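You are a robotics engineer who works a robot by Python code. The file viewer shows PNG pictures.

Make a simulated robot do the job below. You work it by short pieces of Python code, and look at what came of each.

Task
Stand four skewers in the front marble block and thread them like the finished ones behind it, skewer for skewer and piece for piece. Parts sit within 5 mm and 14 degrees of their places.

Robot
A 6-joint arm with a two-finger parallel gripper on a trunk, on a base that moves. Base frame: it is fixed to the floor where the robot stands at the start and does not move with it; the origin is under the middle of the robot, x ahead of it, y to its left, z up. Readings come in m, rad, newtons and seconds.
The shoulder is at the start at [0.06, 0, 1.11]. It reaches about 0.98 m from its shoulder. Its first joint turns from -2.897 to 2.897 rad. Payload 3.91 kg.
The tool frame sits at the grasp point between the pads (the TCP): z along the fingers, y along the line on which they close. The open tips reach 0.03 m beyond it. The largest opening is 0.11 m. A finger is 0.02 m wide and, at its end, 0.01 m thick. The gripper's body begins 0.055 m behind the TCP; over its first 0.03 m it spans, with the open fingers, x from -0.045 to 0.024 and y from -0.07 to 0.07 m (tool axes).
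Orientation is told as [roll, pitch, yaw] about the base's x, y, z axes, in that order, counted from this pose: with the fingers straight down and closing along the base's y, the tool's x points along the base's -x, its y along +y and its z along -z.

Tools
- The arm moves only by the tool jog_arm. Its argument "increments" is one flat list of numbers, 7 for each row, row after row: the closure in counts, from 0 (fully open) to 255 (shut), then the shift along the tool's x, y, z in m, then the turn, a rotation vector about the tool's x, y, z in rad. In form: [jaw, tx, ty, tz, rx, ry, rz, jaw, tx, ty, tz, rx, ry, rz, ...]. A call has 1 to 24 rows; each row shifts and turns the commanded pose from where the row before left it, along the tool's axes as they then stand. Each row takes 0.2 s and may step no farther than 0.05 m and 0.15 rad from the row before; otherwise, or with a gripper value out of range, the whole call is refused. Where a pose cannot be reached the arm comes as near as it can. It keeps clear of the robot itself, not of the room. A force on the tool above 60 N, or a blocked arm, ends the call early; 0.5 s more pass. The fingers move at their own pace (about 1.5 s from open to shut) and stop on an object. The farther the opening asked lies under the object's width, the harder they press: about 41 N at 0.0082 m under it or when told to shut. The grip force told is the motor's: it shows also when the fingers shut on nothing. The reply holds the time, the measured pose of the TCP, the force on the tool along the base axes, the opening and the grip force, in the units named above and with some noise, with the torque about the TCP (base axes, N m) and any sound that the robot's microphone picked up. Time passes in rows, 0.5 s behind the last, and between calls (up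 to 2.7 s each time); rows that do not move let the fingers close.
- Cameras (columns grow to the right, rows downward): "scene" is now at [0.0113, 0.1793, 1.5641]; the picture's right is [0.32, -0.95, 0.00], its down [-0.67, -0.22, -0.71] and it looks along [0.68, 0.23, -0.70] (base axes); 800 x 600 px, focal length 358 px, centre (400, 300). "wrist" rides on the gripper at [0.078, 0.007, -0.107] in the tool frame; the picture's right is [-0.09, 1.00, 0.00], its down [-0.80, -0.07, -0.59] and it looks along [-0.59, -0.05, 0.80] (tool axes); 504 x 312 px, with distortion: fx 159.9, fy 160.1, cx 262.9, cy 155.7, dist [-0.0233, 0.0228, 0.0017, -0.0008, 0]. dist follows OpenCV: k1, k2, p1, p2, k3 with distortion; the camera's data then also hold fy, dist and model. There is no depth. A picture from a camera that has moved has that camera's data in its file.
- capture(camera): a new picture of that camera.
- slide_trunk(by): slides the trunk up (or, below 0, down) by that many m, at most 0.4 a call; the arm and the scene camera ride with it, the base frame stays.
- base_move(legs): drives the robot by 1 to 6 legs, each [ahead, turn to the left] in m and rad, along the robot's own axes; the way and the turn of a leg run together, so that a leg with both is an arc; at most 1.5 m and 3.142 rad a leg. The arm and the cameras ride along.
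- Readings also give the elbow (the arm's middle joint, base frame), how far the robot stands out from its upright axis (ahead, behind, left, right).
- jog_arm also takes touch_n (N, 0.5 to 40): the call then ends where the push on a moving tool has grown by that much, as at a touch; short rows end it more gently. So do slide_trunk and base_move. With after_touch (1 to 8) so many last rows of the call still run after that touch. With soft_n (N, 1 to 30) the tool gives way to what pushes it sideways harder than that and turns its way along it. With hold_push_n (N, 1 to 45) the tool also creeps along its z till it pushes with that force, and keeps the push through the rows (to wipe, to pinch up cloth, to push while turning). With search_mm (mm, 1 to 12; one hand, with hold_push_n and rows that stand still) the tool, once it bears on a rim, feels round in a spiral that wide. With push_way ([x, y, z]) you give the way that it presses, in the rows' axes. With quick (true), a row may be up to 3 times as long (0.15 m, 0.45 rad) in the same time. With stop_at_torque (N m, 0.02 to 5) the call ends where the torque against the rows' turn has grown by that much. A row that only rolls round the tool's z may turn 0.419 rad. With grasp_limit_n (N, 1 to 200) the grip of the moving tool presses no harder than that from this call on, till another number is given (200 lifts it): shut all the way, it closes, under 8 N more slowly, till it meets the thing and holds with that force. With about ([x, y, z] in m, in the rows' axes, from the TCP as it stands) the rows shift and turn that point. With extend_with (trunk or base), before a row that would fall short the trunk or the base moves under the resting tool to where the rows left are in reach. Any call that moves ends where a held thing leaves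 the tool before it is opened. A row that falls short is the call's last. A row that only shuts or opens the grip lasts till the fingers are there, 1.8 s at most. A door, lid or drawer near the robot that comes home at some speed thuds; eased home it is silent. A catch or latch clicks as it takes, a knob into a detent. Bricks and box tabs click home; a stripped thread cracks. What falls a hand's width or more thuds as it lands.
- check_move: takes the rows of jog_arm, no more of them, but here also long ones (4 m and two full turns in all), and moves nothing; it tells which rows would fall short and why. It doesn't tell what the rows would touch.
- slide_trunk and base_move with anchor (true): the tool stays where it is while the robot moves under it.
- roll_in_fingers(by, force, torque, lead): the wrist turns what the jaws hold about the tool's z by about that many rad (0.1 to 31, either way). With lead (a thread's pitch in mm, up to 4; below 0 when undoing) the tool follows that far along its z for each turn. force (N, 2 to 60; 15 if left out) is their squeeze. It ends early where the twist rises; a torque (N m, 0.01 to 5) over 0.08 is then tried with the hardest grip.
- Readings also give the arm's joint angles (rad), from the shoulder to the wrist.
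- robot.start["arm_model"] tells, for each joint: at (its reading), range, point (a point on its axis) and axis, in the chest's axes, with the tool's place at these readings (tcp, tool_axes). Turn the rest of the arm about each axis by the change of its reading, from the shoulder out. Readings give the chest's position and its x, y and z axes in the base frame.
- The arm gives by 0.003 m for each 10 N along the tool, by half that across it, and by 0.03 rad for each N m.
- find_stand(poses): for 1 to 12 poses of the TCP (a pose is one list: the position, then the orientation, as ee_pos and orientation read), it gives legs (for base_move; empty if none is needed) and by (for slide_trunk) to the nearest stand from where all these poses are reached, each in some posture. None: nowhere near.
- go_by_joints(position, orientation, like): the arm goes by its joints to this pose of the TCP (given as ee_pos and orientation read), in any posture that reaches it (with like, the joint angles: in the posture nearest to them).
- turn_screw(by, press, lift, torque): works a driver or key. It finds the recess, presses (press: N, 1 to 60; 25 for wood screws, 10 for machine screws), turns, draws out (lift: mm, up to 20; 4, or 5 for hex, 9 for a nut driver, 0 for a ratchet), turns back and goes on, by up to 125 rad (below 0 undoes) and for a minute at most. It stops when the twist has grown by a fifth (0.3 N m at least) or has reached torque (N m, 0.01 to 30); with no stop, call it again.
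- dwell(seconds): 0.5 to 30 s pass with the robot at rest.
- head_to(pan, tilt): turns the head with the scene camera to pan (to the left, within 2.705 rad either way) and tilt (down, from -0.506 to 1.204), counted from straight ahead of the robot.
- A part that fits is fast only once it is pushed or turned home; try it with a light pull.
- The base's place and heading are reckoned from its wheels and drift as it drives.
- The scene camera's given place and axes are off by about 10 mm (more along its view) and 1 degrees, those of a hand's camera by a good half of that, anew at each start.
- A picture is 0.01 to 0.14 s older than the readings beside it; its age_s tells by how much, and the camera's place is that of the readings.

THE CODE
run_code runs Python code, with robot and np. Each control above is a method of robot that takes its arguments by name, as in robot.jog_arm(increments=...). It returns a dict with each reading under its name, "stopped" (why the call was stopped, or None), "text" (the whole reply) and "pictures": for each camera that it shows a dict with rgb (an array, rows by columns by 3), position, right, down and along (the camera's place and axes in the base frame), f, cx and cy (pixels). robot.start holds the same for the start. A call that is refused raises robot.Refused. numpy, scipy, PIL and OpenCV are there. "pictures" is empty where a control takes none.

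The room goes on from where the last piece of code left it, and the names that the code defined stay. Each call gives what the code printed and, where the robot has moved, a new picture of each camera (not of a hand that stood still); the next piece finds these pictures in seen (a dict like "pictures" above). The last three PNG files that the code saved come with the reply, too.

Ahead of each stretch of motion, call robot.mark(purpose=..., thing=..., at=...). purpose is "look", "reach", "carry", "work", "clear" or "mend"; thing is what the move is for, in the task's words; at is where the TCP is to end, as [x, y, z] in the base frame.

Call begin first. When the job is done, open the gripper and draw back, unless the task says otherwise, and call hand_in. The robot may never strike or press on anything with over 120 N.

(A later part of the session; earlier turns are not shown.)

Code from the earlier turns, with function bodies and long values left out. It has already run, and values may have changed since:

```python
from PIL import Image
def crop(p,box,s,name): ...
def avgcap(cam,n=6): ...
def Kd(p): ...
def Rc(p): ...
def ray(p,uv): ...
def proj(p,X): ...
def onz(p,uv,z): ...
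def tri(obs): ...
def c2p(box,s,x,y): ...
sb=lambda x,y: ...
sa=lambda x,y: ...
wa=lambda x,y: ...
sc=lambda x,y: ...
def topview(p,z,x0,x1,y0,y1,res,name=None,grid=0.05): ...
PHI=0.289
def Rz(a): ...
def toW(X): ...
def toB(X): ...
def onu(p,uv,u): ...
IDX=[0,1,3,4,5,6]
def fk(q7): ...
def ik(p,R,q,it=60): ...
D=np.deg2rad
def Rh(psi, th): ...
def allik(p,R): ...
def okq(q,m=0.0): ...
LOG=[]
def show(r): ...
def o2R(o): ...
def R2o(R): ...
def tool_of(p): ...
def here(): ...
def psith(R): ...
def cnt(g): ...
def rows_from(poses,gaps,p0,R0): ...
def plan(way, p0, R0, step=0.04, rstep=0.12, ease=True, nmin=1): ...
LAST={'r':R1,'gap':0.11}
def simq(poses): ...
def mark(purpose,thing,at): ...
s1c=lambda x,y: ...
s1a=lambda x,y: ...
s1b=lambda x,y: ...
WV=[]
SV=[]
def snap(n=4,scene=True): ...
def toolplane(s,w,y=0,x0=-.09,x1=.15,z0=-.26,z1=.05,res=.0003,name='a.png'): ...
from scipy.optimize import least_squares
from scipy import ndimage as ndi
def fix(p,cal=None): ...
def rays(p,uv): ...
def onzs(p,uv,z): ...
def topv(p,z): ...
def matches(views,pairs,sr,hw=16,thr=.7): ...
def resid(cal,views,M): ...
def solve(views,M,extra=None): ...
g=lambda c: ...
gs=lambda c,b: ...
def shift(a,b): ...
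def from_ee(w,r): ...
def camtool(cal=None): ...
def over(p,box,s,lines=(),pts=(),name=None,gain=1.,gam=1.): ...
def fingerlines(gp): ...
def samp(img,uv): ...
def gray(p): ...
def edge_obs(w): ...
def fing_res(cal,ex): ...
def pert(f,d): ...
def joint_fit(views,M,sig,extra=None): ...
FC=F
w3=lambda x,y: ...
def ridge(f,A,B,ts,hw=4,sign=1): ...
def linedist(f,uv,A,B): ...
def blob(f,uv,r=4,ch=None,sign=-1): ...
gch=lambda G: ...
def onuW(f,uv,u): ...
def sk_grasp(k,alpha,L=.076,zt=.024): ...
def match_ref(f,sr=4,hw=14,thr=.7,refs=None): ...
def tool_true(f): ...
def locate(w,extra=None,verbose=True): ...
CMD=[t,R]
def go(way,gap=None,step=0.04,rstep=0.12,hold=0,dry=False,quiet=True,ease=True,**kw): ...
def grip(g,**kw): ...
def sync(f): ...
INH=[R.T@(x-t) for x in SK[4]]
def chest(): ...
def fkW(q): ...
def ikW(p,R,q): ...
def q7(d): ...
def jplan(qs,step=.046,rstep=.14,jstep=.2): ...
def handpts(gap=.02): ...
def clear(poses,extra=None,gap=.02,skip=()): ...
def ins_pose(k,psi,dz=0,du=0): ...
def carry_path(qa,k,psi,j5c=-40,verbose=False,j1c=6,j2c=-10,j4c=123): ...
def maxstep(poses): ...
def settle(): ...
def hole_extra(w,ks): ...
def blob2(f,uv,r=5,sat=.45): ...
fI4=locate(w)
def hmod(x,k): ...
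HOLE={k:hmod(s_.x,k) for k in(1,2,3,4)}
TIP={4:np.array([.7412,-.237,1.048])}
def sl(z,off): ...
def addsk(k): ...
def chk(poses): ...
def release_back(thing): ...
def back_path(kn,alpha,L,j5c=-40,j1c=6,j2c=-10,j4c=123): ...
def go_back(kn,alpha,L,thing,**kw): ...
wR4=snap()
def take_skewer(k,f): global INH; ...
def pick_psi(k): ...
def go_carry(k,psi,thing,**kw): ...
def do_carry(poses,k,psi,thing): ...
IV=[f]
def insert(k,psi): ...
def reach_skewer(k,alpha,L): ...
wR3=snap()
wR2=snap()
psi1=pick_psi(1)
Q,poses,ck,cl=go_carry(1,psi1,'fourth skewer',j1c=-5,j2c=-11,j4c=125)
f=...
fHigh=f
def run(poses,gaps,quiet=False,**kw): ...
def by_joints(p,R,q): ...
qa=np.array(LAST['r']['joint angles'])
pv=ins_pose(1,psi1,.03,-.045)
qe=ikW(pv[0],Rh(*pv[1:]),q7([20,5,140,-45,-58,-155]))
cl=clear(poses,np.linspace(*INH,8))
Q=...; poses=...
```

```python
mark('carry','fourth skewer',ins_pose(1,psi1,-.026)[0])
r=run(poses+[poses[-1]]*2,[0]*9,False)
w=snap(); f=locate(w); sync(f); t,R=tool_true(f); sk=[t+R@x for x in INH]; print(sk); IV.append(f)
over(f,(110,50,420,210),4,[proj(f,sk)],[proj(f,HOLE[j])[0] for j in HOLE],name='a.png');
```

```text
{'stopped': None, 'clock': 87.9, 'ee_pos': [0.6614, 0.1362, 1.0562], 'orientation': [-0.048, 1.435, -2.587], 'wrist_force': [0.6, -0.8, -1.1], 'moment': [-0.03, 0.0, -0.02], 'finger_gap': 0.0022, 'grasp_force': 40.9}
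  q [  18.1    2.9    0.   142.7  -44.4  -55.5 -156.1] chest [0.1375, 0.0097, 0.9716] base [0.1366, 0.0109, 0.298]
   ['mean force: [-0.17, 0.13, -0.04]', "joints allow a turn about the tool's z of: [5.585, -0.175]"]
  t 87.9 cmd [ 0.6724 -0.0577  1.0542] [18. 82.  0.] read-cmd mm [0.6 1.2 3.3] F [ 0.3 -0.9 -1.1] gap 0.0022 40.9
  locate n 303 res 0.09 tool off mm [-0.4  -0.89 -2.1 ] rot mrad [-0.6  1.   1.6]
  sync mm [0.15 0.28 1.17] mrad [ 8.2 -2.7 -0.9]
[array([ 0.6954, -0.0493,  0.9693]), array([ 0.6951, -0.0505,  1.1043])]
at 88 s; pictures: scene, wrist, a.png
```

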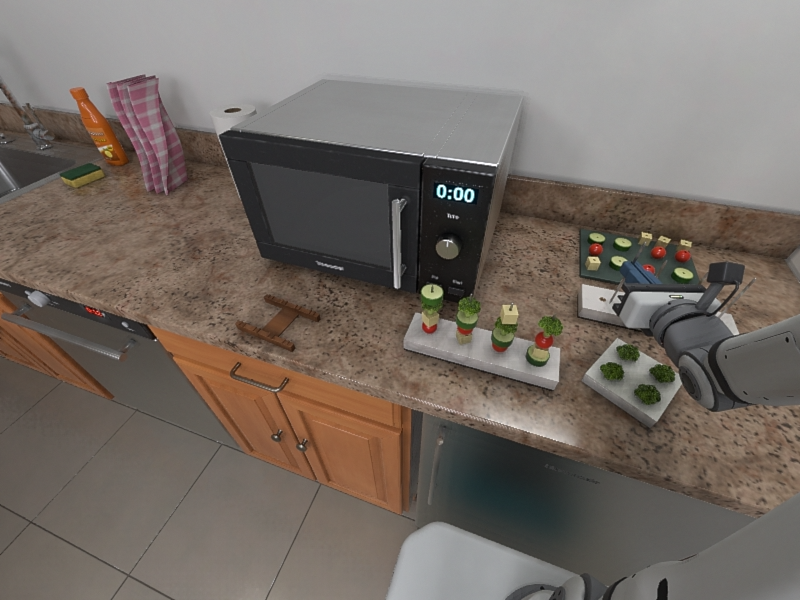

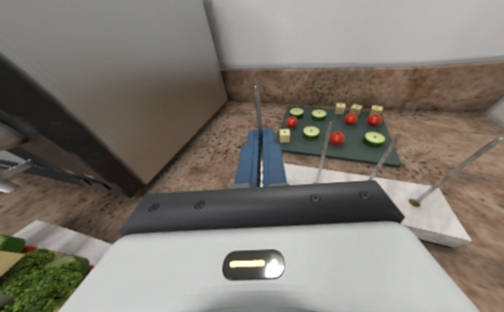

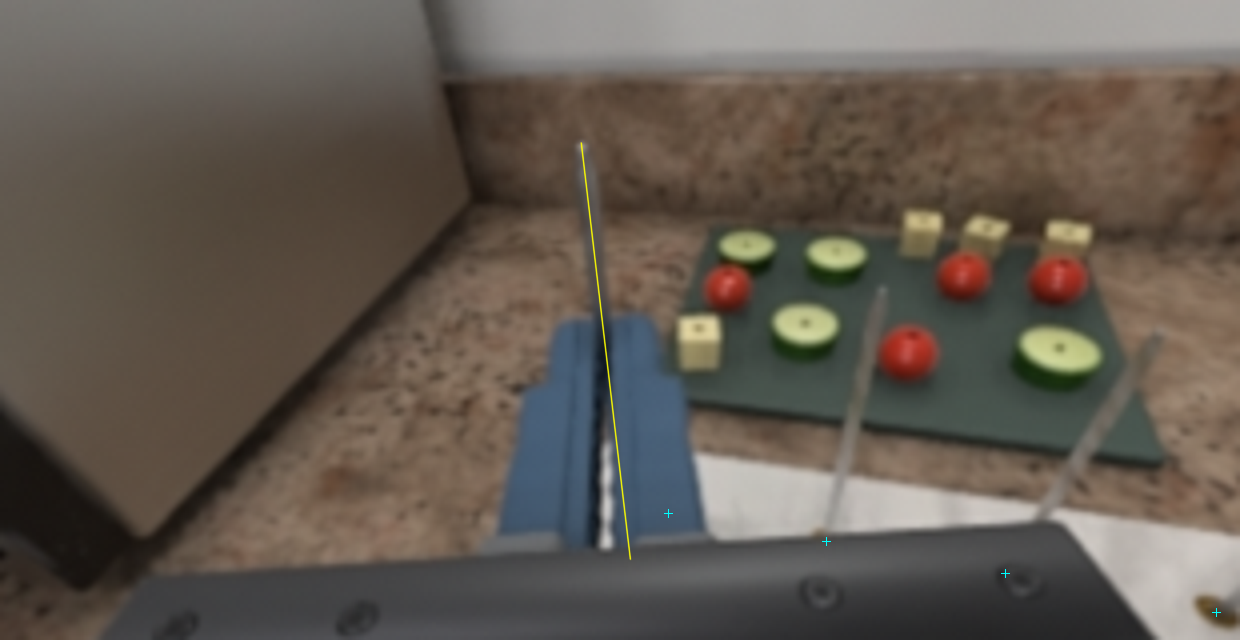

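```python
zb=insert(1,psi1)
```

```text
t 89.3 cmd [ 0.7174 -0.0577  1.0292] [18. 82.  0.] read-cmd mm [-0.3 -0.6  0.5] F [-0.8  0.4  0. ] gap 0.0022 41.0
   ['mean force: [0.52, 0.59, 0.04]']
  locate n 248 res 0.1 tool off mm [-0.08 -0.16 -1.47] rot mrad [0.1 0.8 0.9]
  sync mm [-0.42 -0.72 -0.98] mrad [-3.5  3.2  7.3]
  STOP stopped in row 9: the force on the tool changed by as much as was aske
  t 91.8 cmd [ 0.7174 -0.0564  1.0005] [17.8 82.2  0.3] read-cmd mm [0. 0. 0.] F [-0.  -0.4  0.7] gap 0.0022 40.6
  locate n 228 res 0.08 tool off mm [-0.34 -0.7  -0.98] rot mrad [-0.3  1.9  0.6]
[array([ 0.74  , -0.0502,  0.9133]), array([ 0.7396, -0.0496,  1.0483])] [ 0.7401 -0.0503  0.938 ]
  sync mm [-0.34 -0.7  -0.98] mrad [-0.3  1.9  0.6]
at 92 s; pictures: scene, wrist, b.png
```

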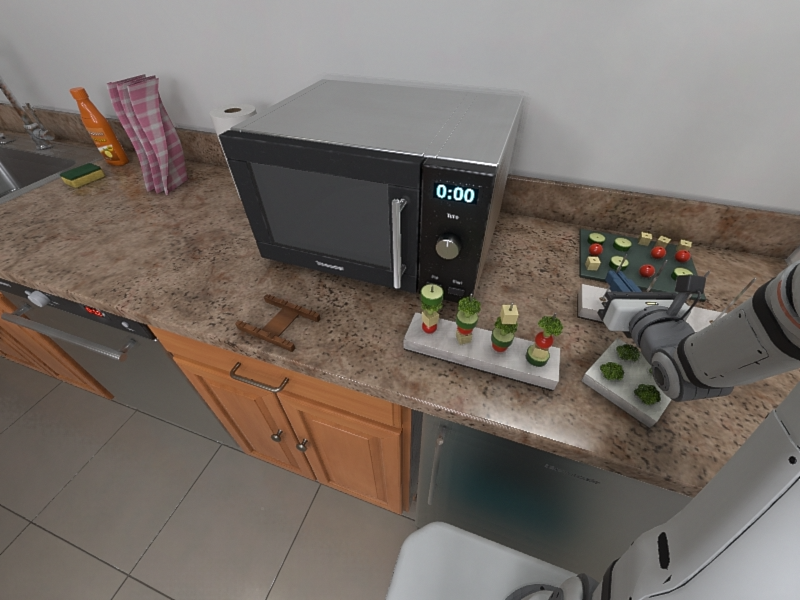

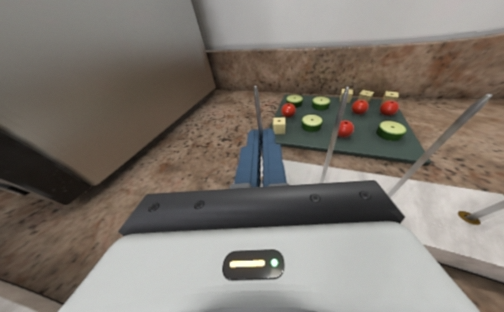

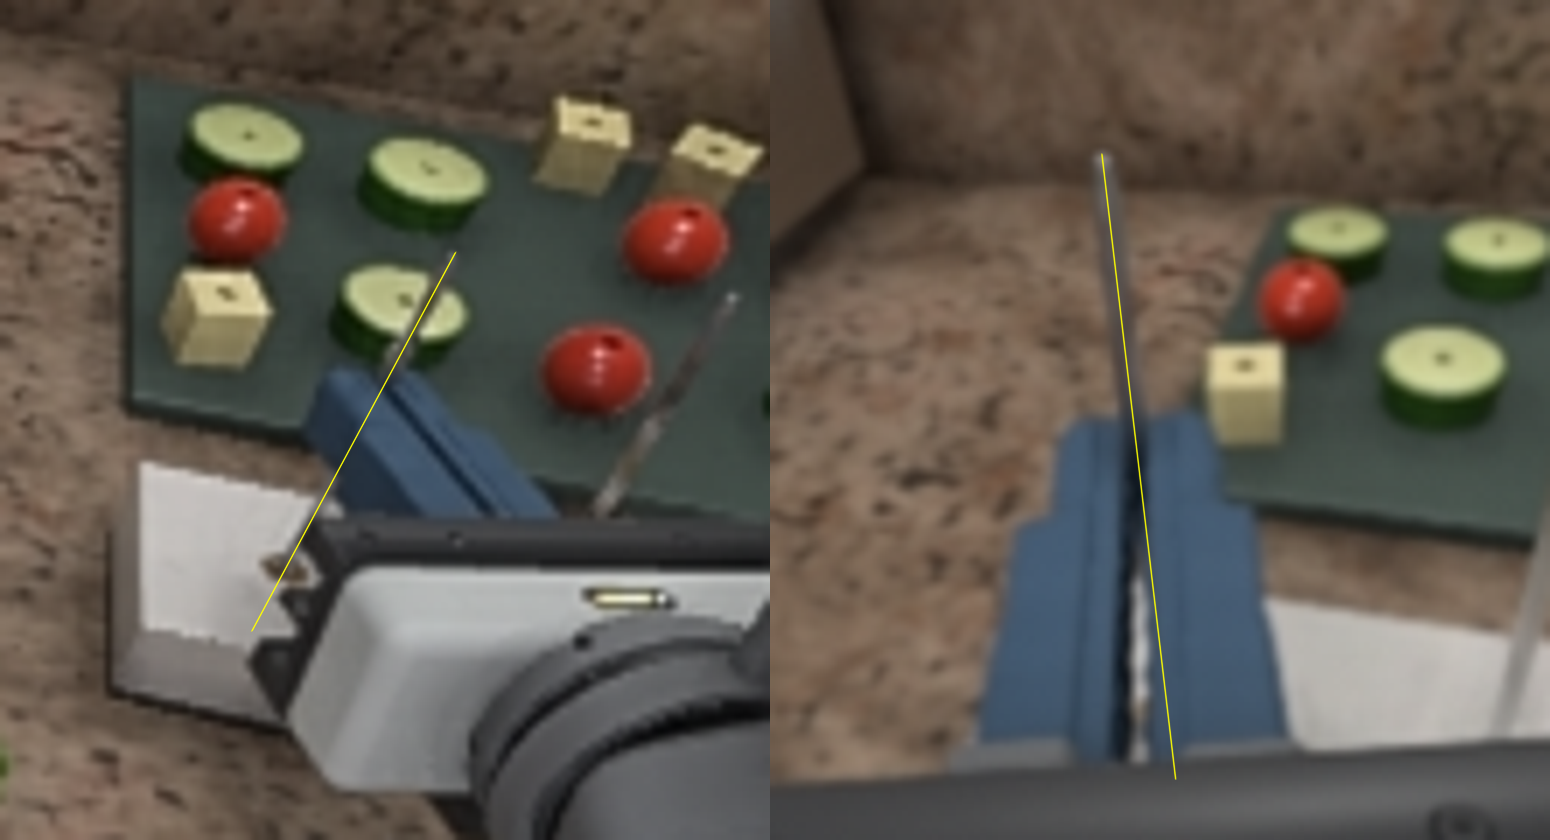

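```python
addsk(1); release_back('fourth skewer'); wR1=snap()
fR={k:locate(w_) for k,w_ in((4,wR4),(3,wR3),(2,wR2),(1,wR1))}; sync(fR[1])
PC={}
init={'cuc1':(164,102),'cuc2':(319,131),'cuc3':(300,244),'cuc4':(683,317),'tom1':(165,150),'tom2':(541,170),'tom3':(692,190),'tom4':(477,279),'ch1':(147,240),'ch2':(461,92),'ch3':(566,116),'ch4':(697,139)}
h4=lambda x,y:c2p((110,50),4,x,y)
hi={'cuc1':(748,238),'cuc2':(828,237),'cuc3':(824,327),'cuc4':(1023,320),'tom1':(748,284),'tom2':(940,235),'tom3':(1015,227),'tom4':(916,331),'ch1':(744,353),'ch2':(895,189),'ch3':(948,191),'ch4':(1015,187)}
gch=lambda G:G.mean(2)
def dot(f,uv,r=2,red=False):
    G=f['rgb'].astype(float); G=G[...,0] if red else G[...,:2].mean(2)
    L=ndi.gaussian_filter(G,.8)-ndi.gaussian_filter(G,1.6); 
    xs=np.arange(-r,r+.01,.05); X,Y=np.meshgrid(uv[0]+xs,uv[1]+xs); x0,y0=int(uv[0])-8,int(uv[1])-8
    v=ndi.map_coordinates(L[y0:y0+18,x0:x0+18],[Y-y0,X-x0],order=3); i=np.unravel_index(v.argmin(),v.shape); return np.array([X[i],Y[i]])
VW=[FC[5],fHigh,fI4,FC[1],IV[0],IV[1],IV[3],fR[4],fR[3],fR[2],fR[1]]
for k in init:
    X,_=tri([(FC[5],s1b(*init[k])),(fHigh,h4(*hi[k]))])
    for it in range(2):
        ob=[(f_,dot(f_,proj(f_,X)[0],1.2,k[0]=='t')) for f_ in VW]
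        s_=least_squares(lambda x:np.concatenate([proj(f_,x)[0]-u for f_,u in ob]),X,loss='cauchy',f_scale=.25,x_scale=.001); X=s_.x
    PC[k]=X; print(k,X,np.round(np.linalg.norm(s_.fun.reshape(-1,2),axis=1),1))
topview(fHigh,.936,.80,1.04,-.29,-.01,.0003,'a.png',None)
topview(FC[5],.936,.80,1.04,-.29,-.01,.0003,'b.png',None)
crop(wR1,(170,40,504,230),4,'c.png')
```

```text
t 93.4 cmd [ 0.6923 -0.0651  1.0155] [17.9 82.1  0.3] read-cmd mm [-1.9  0.3  0.9] F [ 0.6 -0.5  0.2] gap 0.0223 0.2
  locate n 847 res 0.06 tool off mm [-0.97 -0.93 -0.07] rot mrad [ 1.  -0.4  0.4]
  locate n 807 res 0.06 tool off mm [-0.71 -0.53 -1.95] rot mrad [0.8 1.5 1.2]
  locate n 648 res 0.07 tool off mm [-0.45 -0.77 -2.01] rot mrad [-1.1  0.8 -0.3]
  locate n 292 res 0.1 tool off mm [ 1.8  -0.78 -1.4 ] rot mrad [-0.2  0.3  0.2]
  sync mm [-0.13 -0.46 -0.52] mrad [0.6 0.9 1. ]
cuc1 [ 0.969  -0.0473  0.9332] [0.1 0.1 0.4 1.  0.1 0.  0.2 0.2 0.3 1.3 0.3]
cuc2 [ 0.9674 -0.1036  0.9332] [0.  0.1 0.1 0.4 0.1 0.1 0.1 0.1 0.2 0.1 0.2]
cuc3 [ 0.8884 -0.0919  0.9328] [0.2 0.3 0.1 0.3 0.1 0.1 0.1 0.2 0.1 0.1 0.1]
cuc4 [ 0.8891 -0.2159  0.9326] [0.  0.1 0.8 0.2 0.1 0.1 0.1 0.1 0.1 0.2 0.1]
tom1 [ 0.9257 -0.0463  0.9453] [0.1 0.5 0.2 0.6 0.2 0.3 2.3 2.8 0.3 1.9 2.5]
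tom2 [ 0.9597 -0.1756  0.944 ] [2.4 0.4 0.2 2.1 0.8 1.1 1.3 1.  0.2 1.  2.3]
tom3 [ 0.9622 -0.2274  0.9394] [0.3 1.6 2.4 0.2 1.5 0.5 0.3 0.9 1.6 1.6 0.2]
tom4 [ 0.8741 -0.1449  0.9418] [0.  0.2 0.1 0.3 1.7 0.4 0.1 0.1 1.4 0.2 0.2]
ch1 [ 0.8653 -0.0367  0.9383] [0.1 0.3 0.1 1.5 0.2 1.5 0.1 0.1 0.1 0.  0.2]
ch2 [ 1.0047 -0.1546  0.938 ] [0.2 0.1 1.3 0.6 1.1 1.1 1.3 1.1 1.4 1.1 0.2]
ch3 [ 0.9997 -0.191   0.9388] [0.1 0.2 1.2 0.4 1.6 1.3 0.1 1.2 1.4 1.3 0.7]
ch4 [ 0.9959 -0.2349  0.9369] [1.5 1.6 0.1 2.2 0.2 0.1 1.  0.1 0.4 0.3 0.4]
at 93 s; pictures: scene, wrist, a.png, b.png, c.png
```

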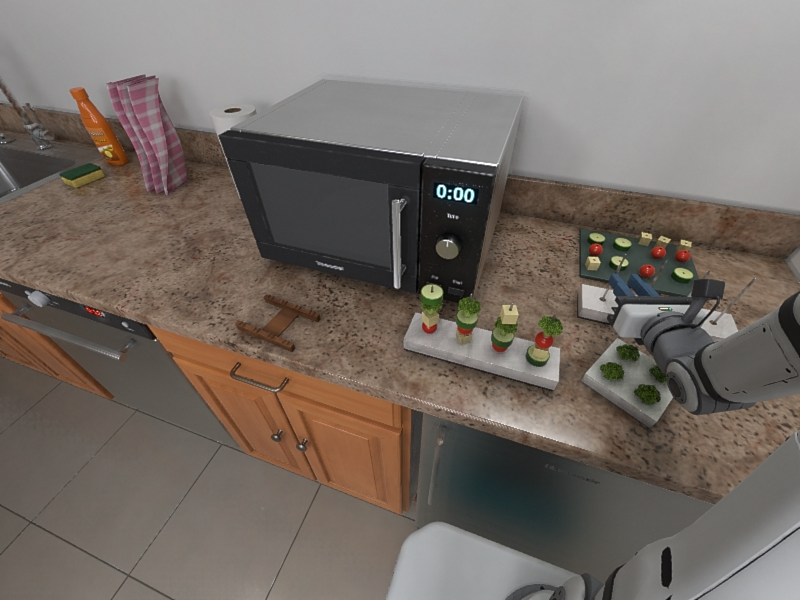

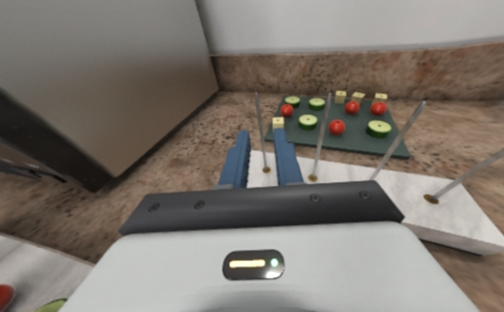

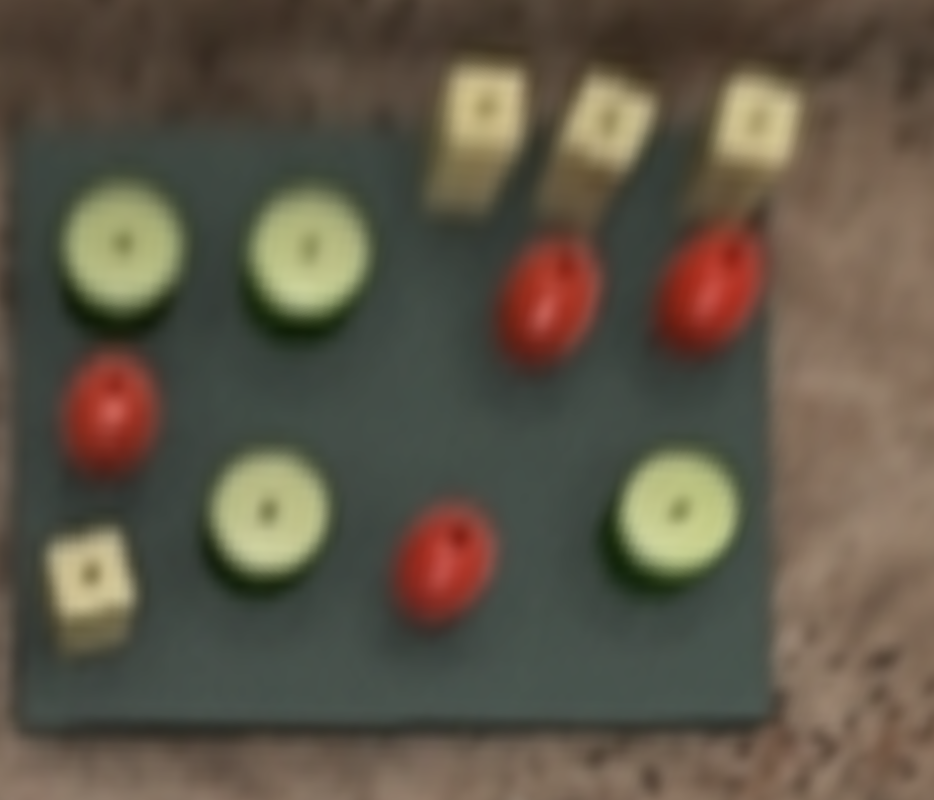

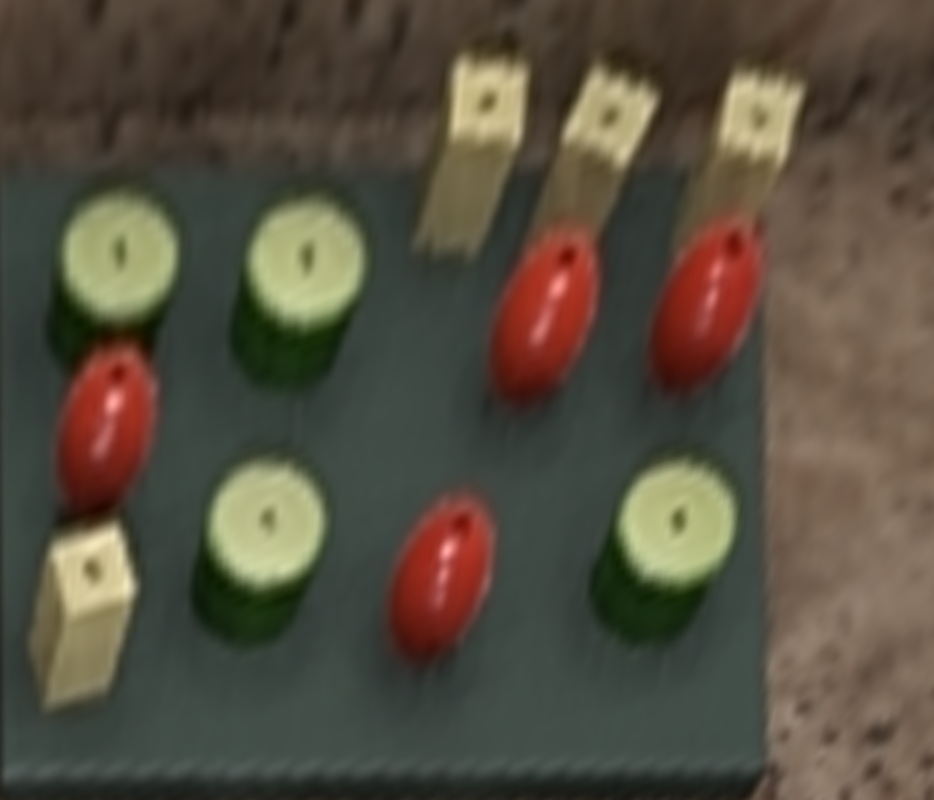

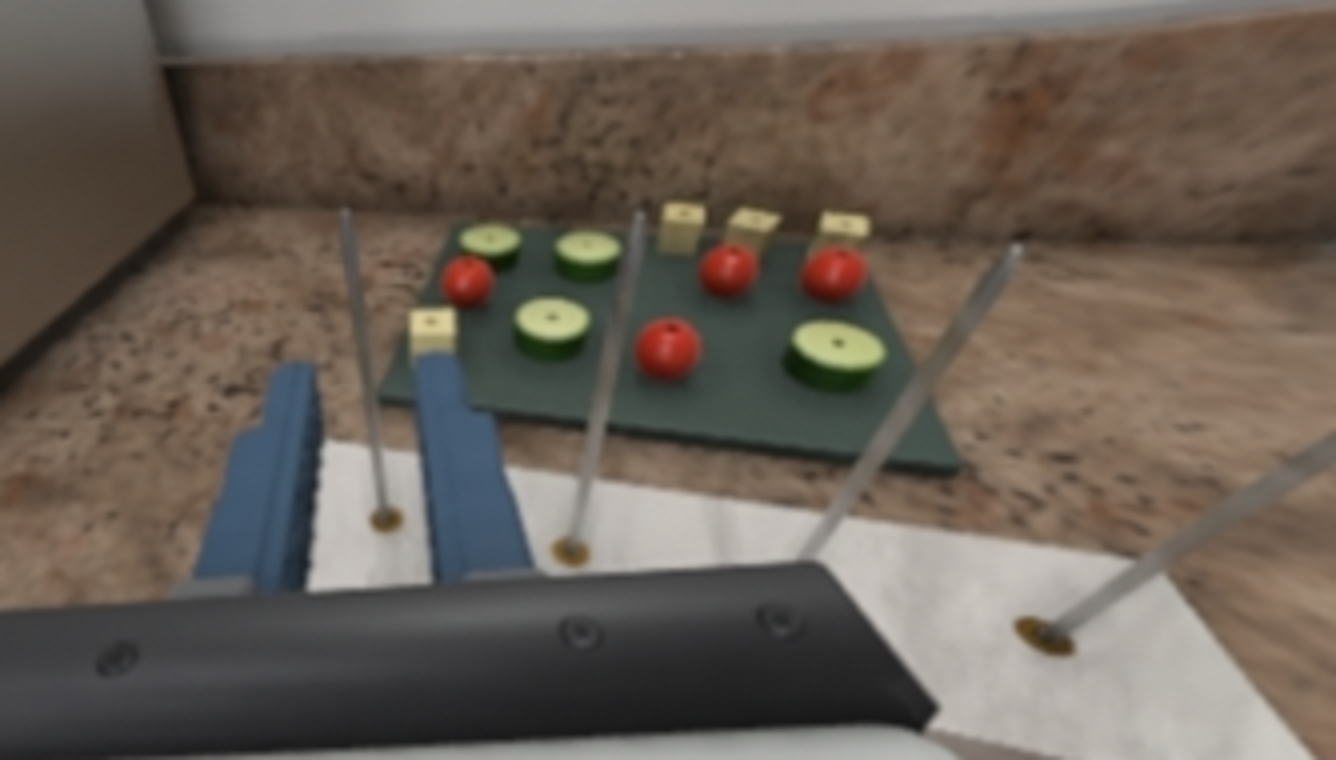

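```python
print('slate FR',tri([(FC[5],s1b(812,472)),(fHigh,h4(1097,402)),(fR[1],c2p((170,40),4,958,464)),(FC[1],w3(286,335))]))
print('slate FL',tri([(FC[5],s1b(62,328)),(fHigh,h4(714,410)),(fR[1],c2p((170,40),4,383,398))]))
def cube(c,a,yaw,h=None):   # c: centre of top face
    h=h or a; R=Rz(D(yaw)); T=np.array([[1,1,0],[1,-1,0],[-1,-1,0],[-1,1,0],[1,1,0]])*a/2@R.T+c; B=T-[0,0,h]
    return [T,B]+[np.array([T[i],B[i]]) for i in range(4)]
def cubel(f,*a,**k): return [proj(f,x) for x in cube(*a,**k)]
RP={1:np.array([.5516,.2452]),2:np.array([.5516,.183]),3:np.array([.5516,.1208]),4:np.array([.5516,.0587])}
topview(FC[2],1.0345,.52,.585,.09,.155,.0001,'a.png',None)
Sx=FC[5]
ims=[]
for k,zt in((1,.985),(2,.960),(3,1.0345),(4,.976)):
    c=RP[k]; ims.append(np.vstack([topview(Sx,zz,c[0]-.03,c[0]+.03,c[1]-.03,c[1]+.03,.00015,None,None)[:400,:400] for zz in(zt,zt-.022)]))
Image.fromarray(np.hstack(ims)).save('b.png')
print(ims[0].shape)
```

```text
slate FR (array([ 0.8377, -0.2542,  0.9152]), [array([-0.1,  0.3]), array([0.4, 0. ]), array([-0.4, -0.1]), array([-0.1,  0.2])])
slate FL (array([ 0.8406, -0.0178,  0.909 ]), [array([-0.1,  0.5]), array([-0.1,  0.1]), array([ 0.2, -0.6])])
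(800, 400, 3)
at 93 s; pictures: a.png, b.png
```

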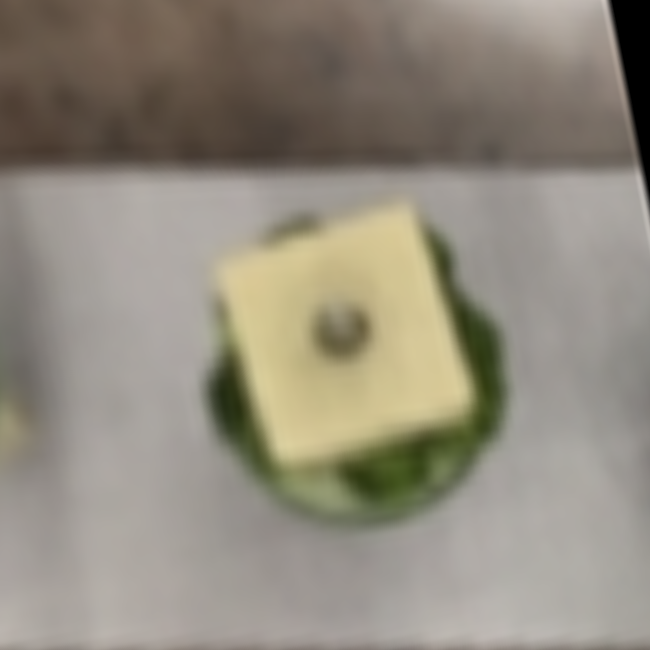

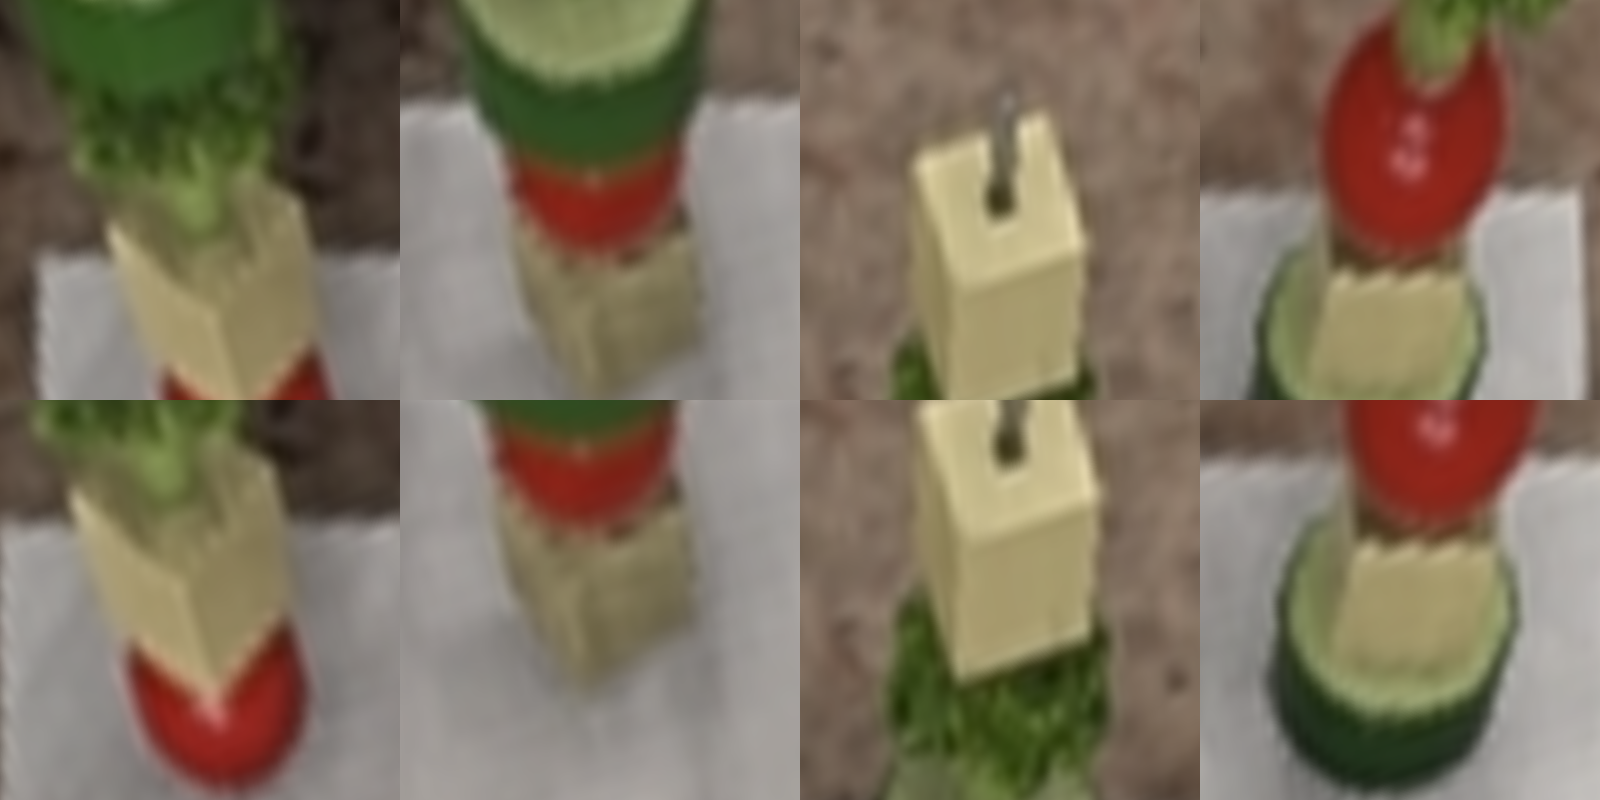

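```python
c4=lambda x,y:c2p((170,40),4,x,y); c5=lambda x,y:c2p((150,40),5,x,y); c6=lambda x,y:c2p((110,40),6,x,y)
tobs={2:[(fR[1],c4(641,212)),(fR[2],c4(353,198)),(IV[3],h4(882,287))],3:[(fR[1],c4(1019,244)),(fR[2],c4(631,211)),(fR[3],c5(530,261)),(IV[3],h4(1158,335)),(IV[1],h4(860,295))],4:[(fR[2],c4(997,207)),(fR[3],c5(896,247)),(fR[4],c6(889,257)),(IV[1],h4(1122,307))]}
for k,ob in tobs.items():
    X,er=tri(ob); TIP[k]=X; print(k,X,(X-HOLE[k])*1000,er)
TIP[1]=onz(fR[1],c4(346,208),np.mean([TIP[k][2] for k in(2,3,4)])); print(TIP[1],(TIP[1]-HOLE[1])*1000)
from scipy.special import erf
from scipy.spatial import ConvexHull
def sdpoly(uv,X,Y):
    h=ConvexHull(uv); E=h.equations; return np.max(X[...,None]*E[:,0]+Y[...,None]*E[:,1]+E[:,2],-1)
def outline_fit(f,P,feat,sr=2.5):
    # edge points of the feature picture along the normals of the projected hull
    uv=proj(f,P); h=uv[ConvexHull(uv).vertices]; h=np.r_[h,h[:1]]; s=np.r_[0,np.cumsum(np.linalg.norm(np.diff(h,axis=0),axis=1))]
    t=np.arange(0,s[-1],1.); c=np.c_[np.interp(t,s,h[:,0]),np.interp(t,s,h[:,1])]; d=np.roll(c,-1,0)-np.roll(c,1,0); d/=np.linalg.norm(d,axis=1)[:,None]; n_=np.c_[d[:,1],-d[:,0]]
    if np.mean(np.sum((c-c.mean(0))*n_,1))<0: n_=-n_
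    ss=np.arange(-sr-1,sr+1,.1); pr=samp(feat,c[:,None]+ss[None,:,None]*n_[:,None]); g_=-np.gradient(ndi.gaussian_filter1d(pr,5,axis=1),axis=1)[:,10:-10]; i=g_.argmax(1)
    ok=(i>0)&(i<g_.shape[1]-1)&(g_.max(1)*10>6)
    return (c+ss[10:-10][i][:,None]*n_)[ok]
def ell(c,r,h,n=24):
    a=np.linspace(0,2*np.pi,n,endpoint=False); b=np.linspace(-np.pi/2,np.pi/2,15)
    return np.array([[r*np.cos(x)*np.cos(y),r*np.sin(x)*np.cos(y),h/2*np.sin(y)] for x in a for y in b])+c
def redf(f): G=f['rgb'].astype(float); return G[...,0]-G[...,1]
def fit_model(model,x0,views,feat,free=None,it=3):
    x=np.array(x0,float); free=list(range(len(x))) if free is None else free
    for k in range(it):
        ob=[(f_,outline_fit(f_,model(x),feat(f_),2.5 if k==0 else 1.5)) for f_ in views]
        def res(y):
            xx=x.copy(); xx[free]=y; P=model(xx); return np.concatenate([sdpoly(proj(f_,P),e[:,0],e[:,1]) for f_,e in ob])
        s_=least_squares(res,x[free],loss='cauchy',f_scale=.3,x_scale=.001,diff_step=None); x[free]=s_.x
    return x,np.median(np.abs(s_.fun))
TOM={}
for k,c in (('tom1',(.919,-.045)),('tom2',(.953,-.173)),('tom3',(.957,-.225)),('tom4',(.873,-.145))):
    x,e=fit_model(lambda x:ell(x[:3],x[3],x[4]),[*c,.929,.014,.027],[FC[5],fHigh,IV[3],fR[1],fR[2],FC[1]],redf); TOM[k]=x; print(k,x,e)
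```

```text
2 [ 0.7436 -0.1119  1.0487] [  3.0114   0.5176 110.6919] [array([-0.4, -0.1]), array([ 0.2, -0.4]), array([0. , 0.4])]
3 [ 0.7359 -0.1731  1.0487] [ -5.2542   1.4524 110.7108] [array([-0.3,  0.6]), array([0.2, 0.2]), array([-0.5,  0.5]), array([ 0.7, -1.3]), array([0. , 0.3])]
4 [ 0.7399 -0.2372  1.048 ] [ -1.84    -0.5117 110.0576] [array([-0.1,  0.4]), array([-0.3,  0.2]), array([-0.1,  0.3]), array([ 0.6, -0.6])]
[ 0.7386 -0.0491  1.0485] [ -1.471    1.221  110.4868]
tom1 [ 0.9194 -0.0436  0.9311  0.0134  0.0252] 0.18643673765649282
tom2 [ 0.9535 -0.1764  0.931   0.0133  0.0252] 0.10047756885364834
tom3 [ 0.9579 -0.2259  0.9303  0.0133  0.025 ] 0.10501428504544208
tom4 [ 0.8742 -0.1451  0.9307  0.0132  0.0265] 0.09768626277708137
at 93 s; pictures: none, as the robot has not moved
```

```python
ims=[]
sel=[i for i,s_ in enumerate(SV) if tool_of(WV[s_['wi']])[0][1]>.5 and i>8]
print(sel,len(SV))
for i in (sel[0],sel[-3],sel[-1]):
    fs=fix(SV[i]); ims.append(over(fs,(625,245,765,330),10,[],[proj(fs,TIP[k])[0] for k in(2,3,4)]))
Image.fromarray(np.vstack(ims[1:])).save('a.png')
over(fR[1],(230,70,504,215),5,[proj(fR[1],[HOLE[k],np.r_[HOLE[k][:2],1.0485]]) for k in HOLE],[proj(fR[1],TIP[k])[0] for k in(1,2,3)],name='b.png');
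def yelf(f): G=f['rgb'].astype(float); return np.minimum(G[...,0],G[...,1])-G[...,2]
def cubepts(x): return np.concatenate(cube(x[:3],x[4],x[3]*1000,x[5]))
CH={}
for k,yw in (('ch1',13),('ch2',-3),('ch3',-22),('ch4',-13)):
    x,e=fit_model(cubepts,[*PC[k][:2],.9385,yw/1000,.0205,.022],[FC[5],fHigh,IV[3],IV[0],fI4],yelf,free=[0,1,2,3,4,5] if k=='ch1' else [0,1,3]); CH[k]=x; print(k,x*[1,1,1,1000,1,1],e)
ims=[over(f_,b,10,sum([cubel(f_,x[:3],x[4],x[3]*1000,x[5]) for x in CH.values()],[])) for f_,b in((fHigh,(280,85,385,155)),(FC[5],(580,220,700,290)))]
Image.fromarray(np.vstack([ims[0],ims[1][:,:1050]])).save('c.png')
```

```text
[13, 14, 15, 19, 20, 24, 25] 30
ch1 [ 0.8661 -0.037   0.9391 17.1118  0.0218  0.0226] 0.18842948969552253
ch2 [ 1.0059 -0.1552  0.9385 -1.7655  0.0205  0.022 ] 0.28781351701621816
ch3 [  1.0026  -0.1912   0.9385 -27.9185   0.0205   0.022 ] 0.22845490525819656
ch4 [ 1.0025 -0.2362  0.9385 -8.8749  0.0205  0.022 ] 0.21560562931733784
at 93 s; pictures: a.png, b.png, c.png
```

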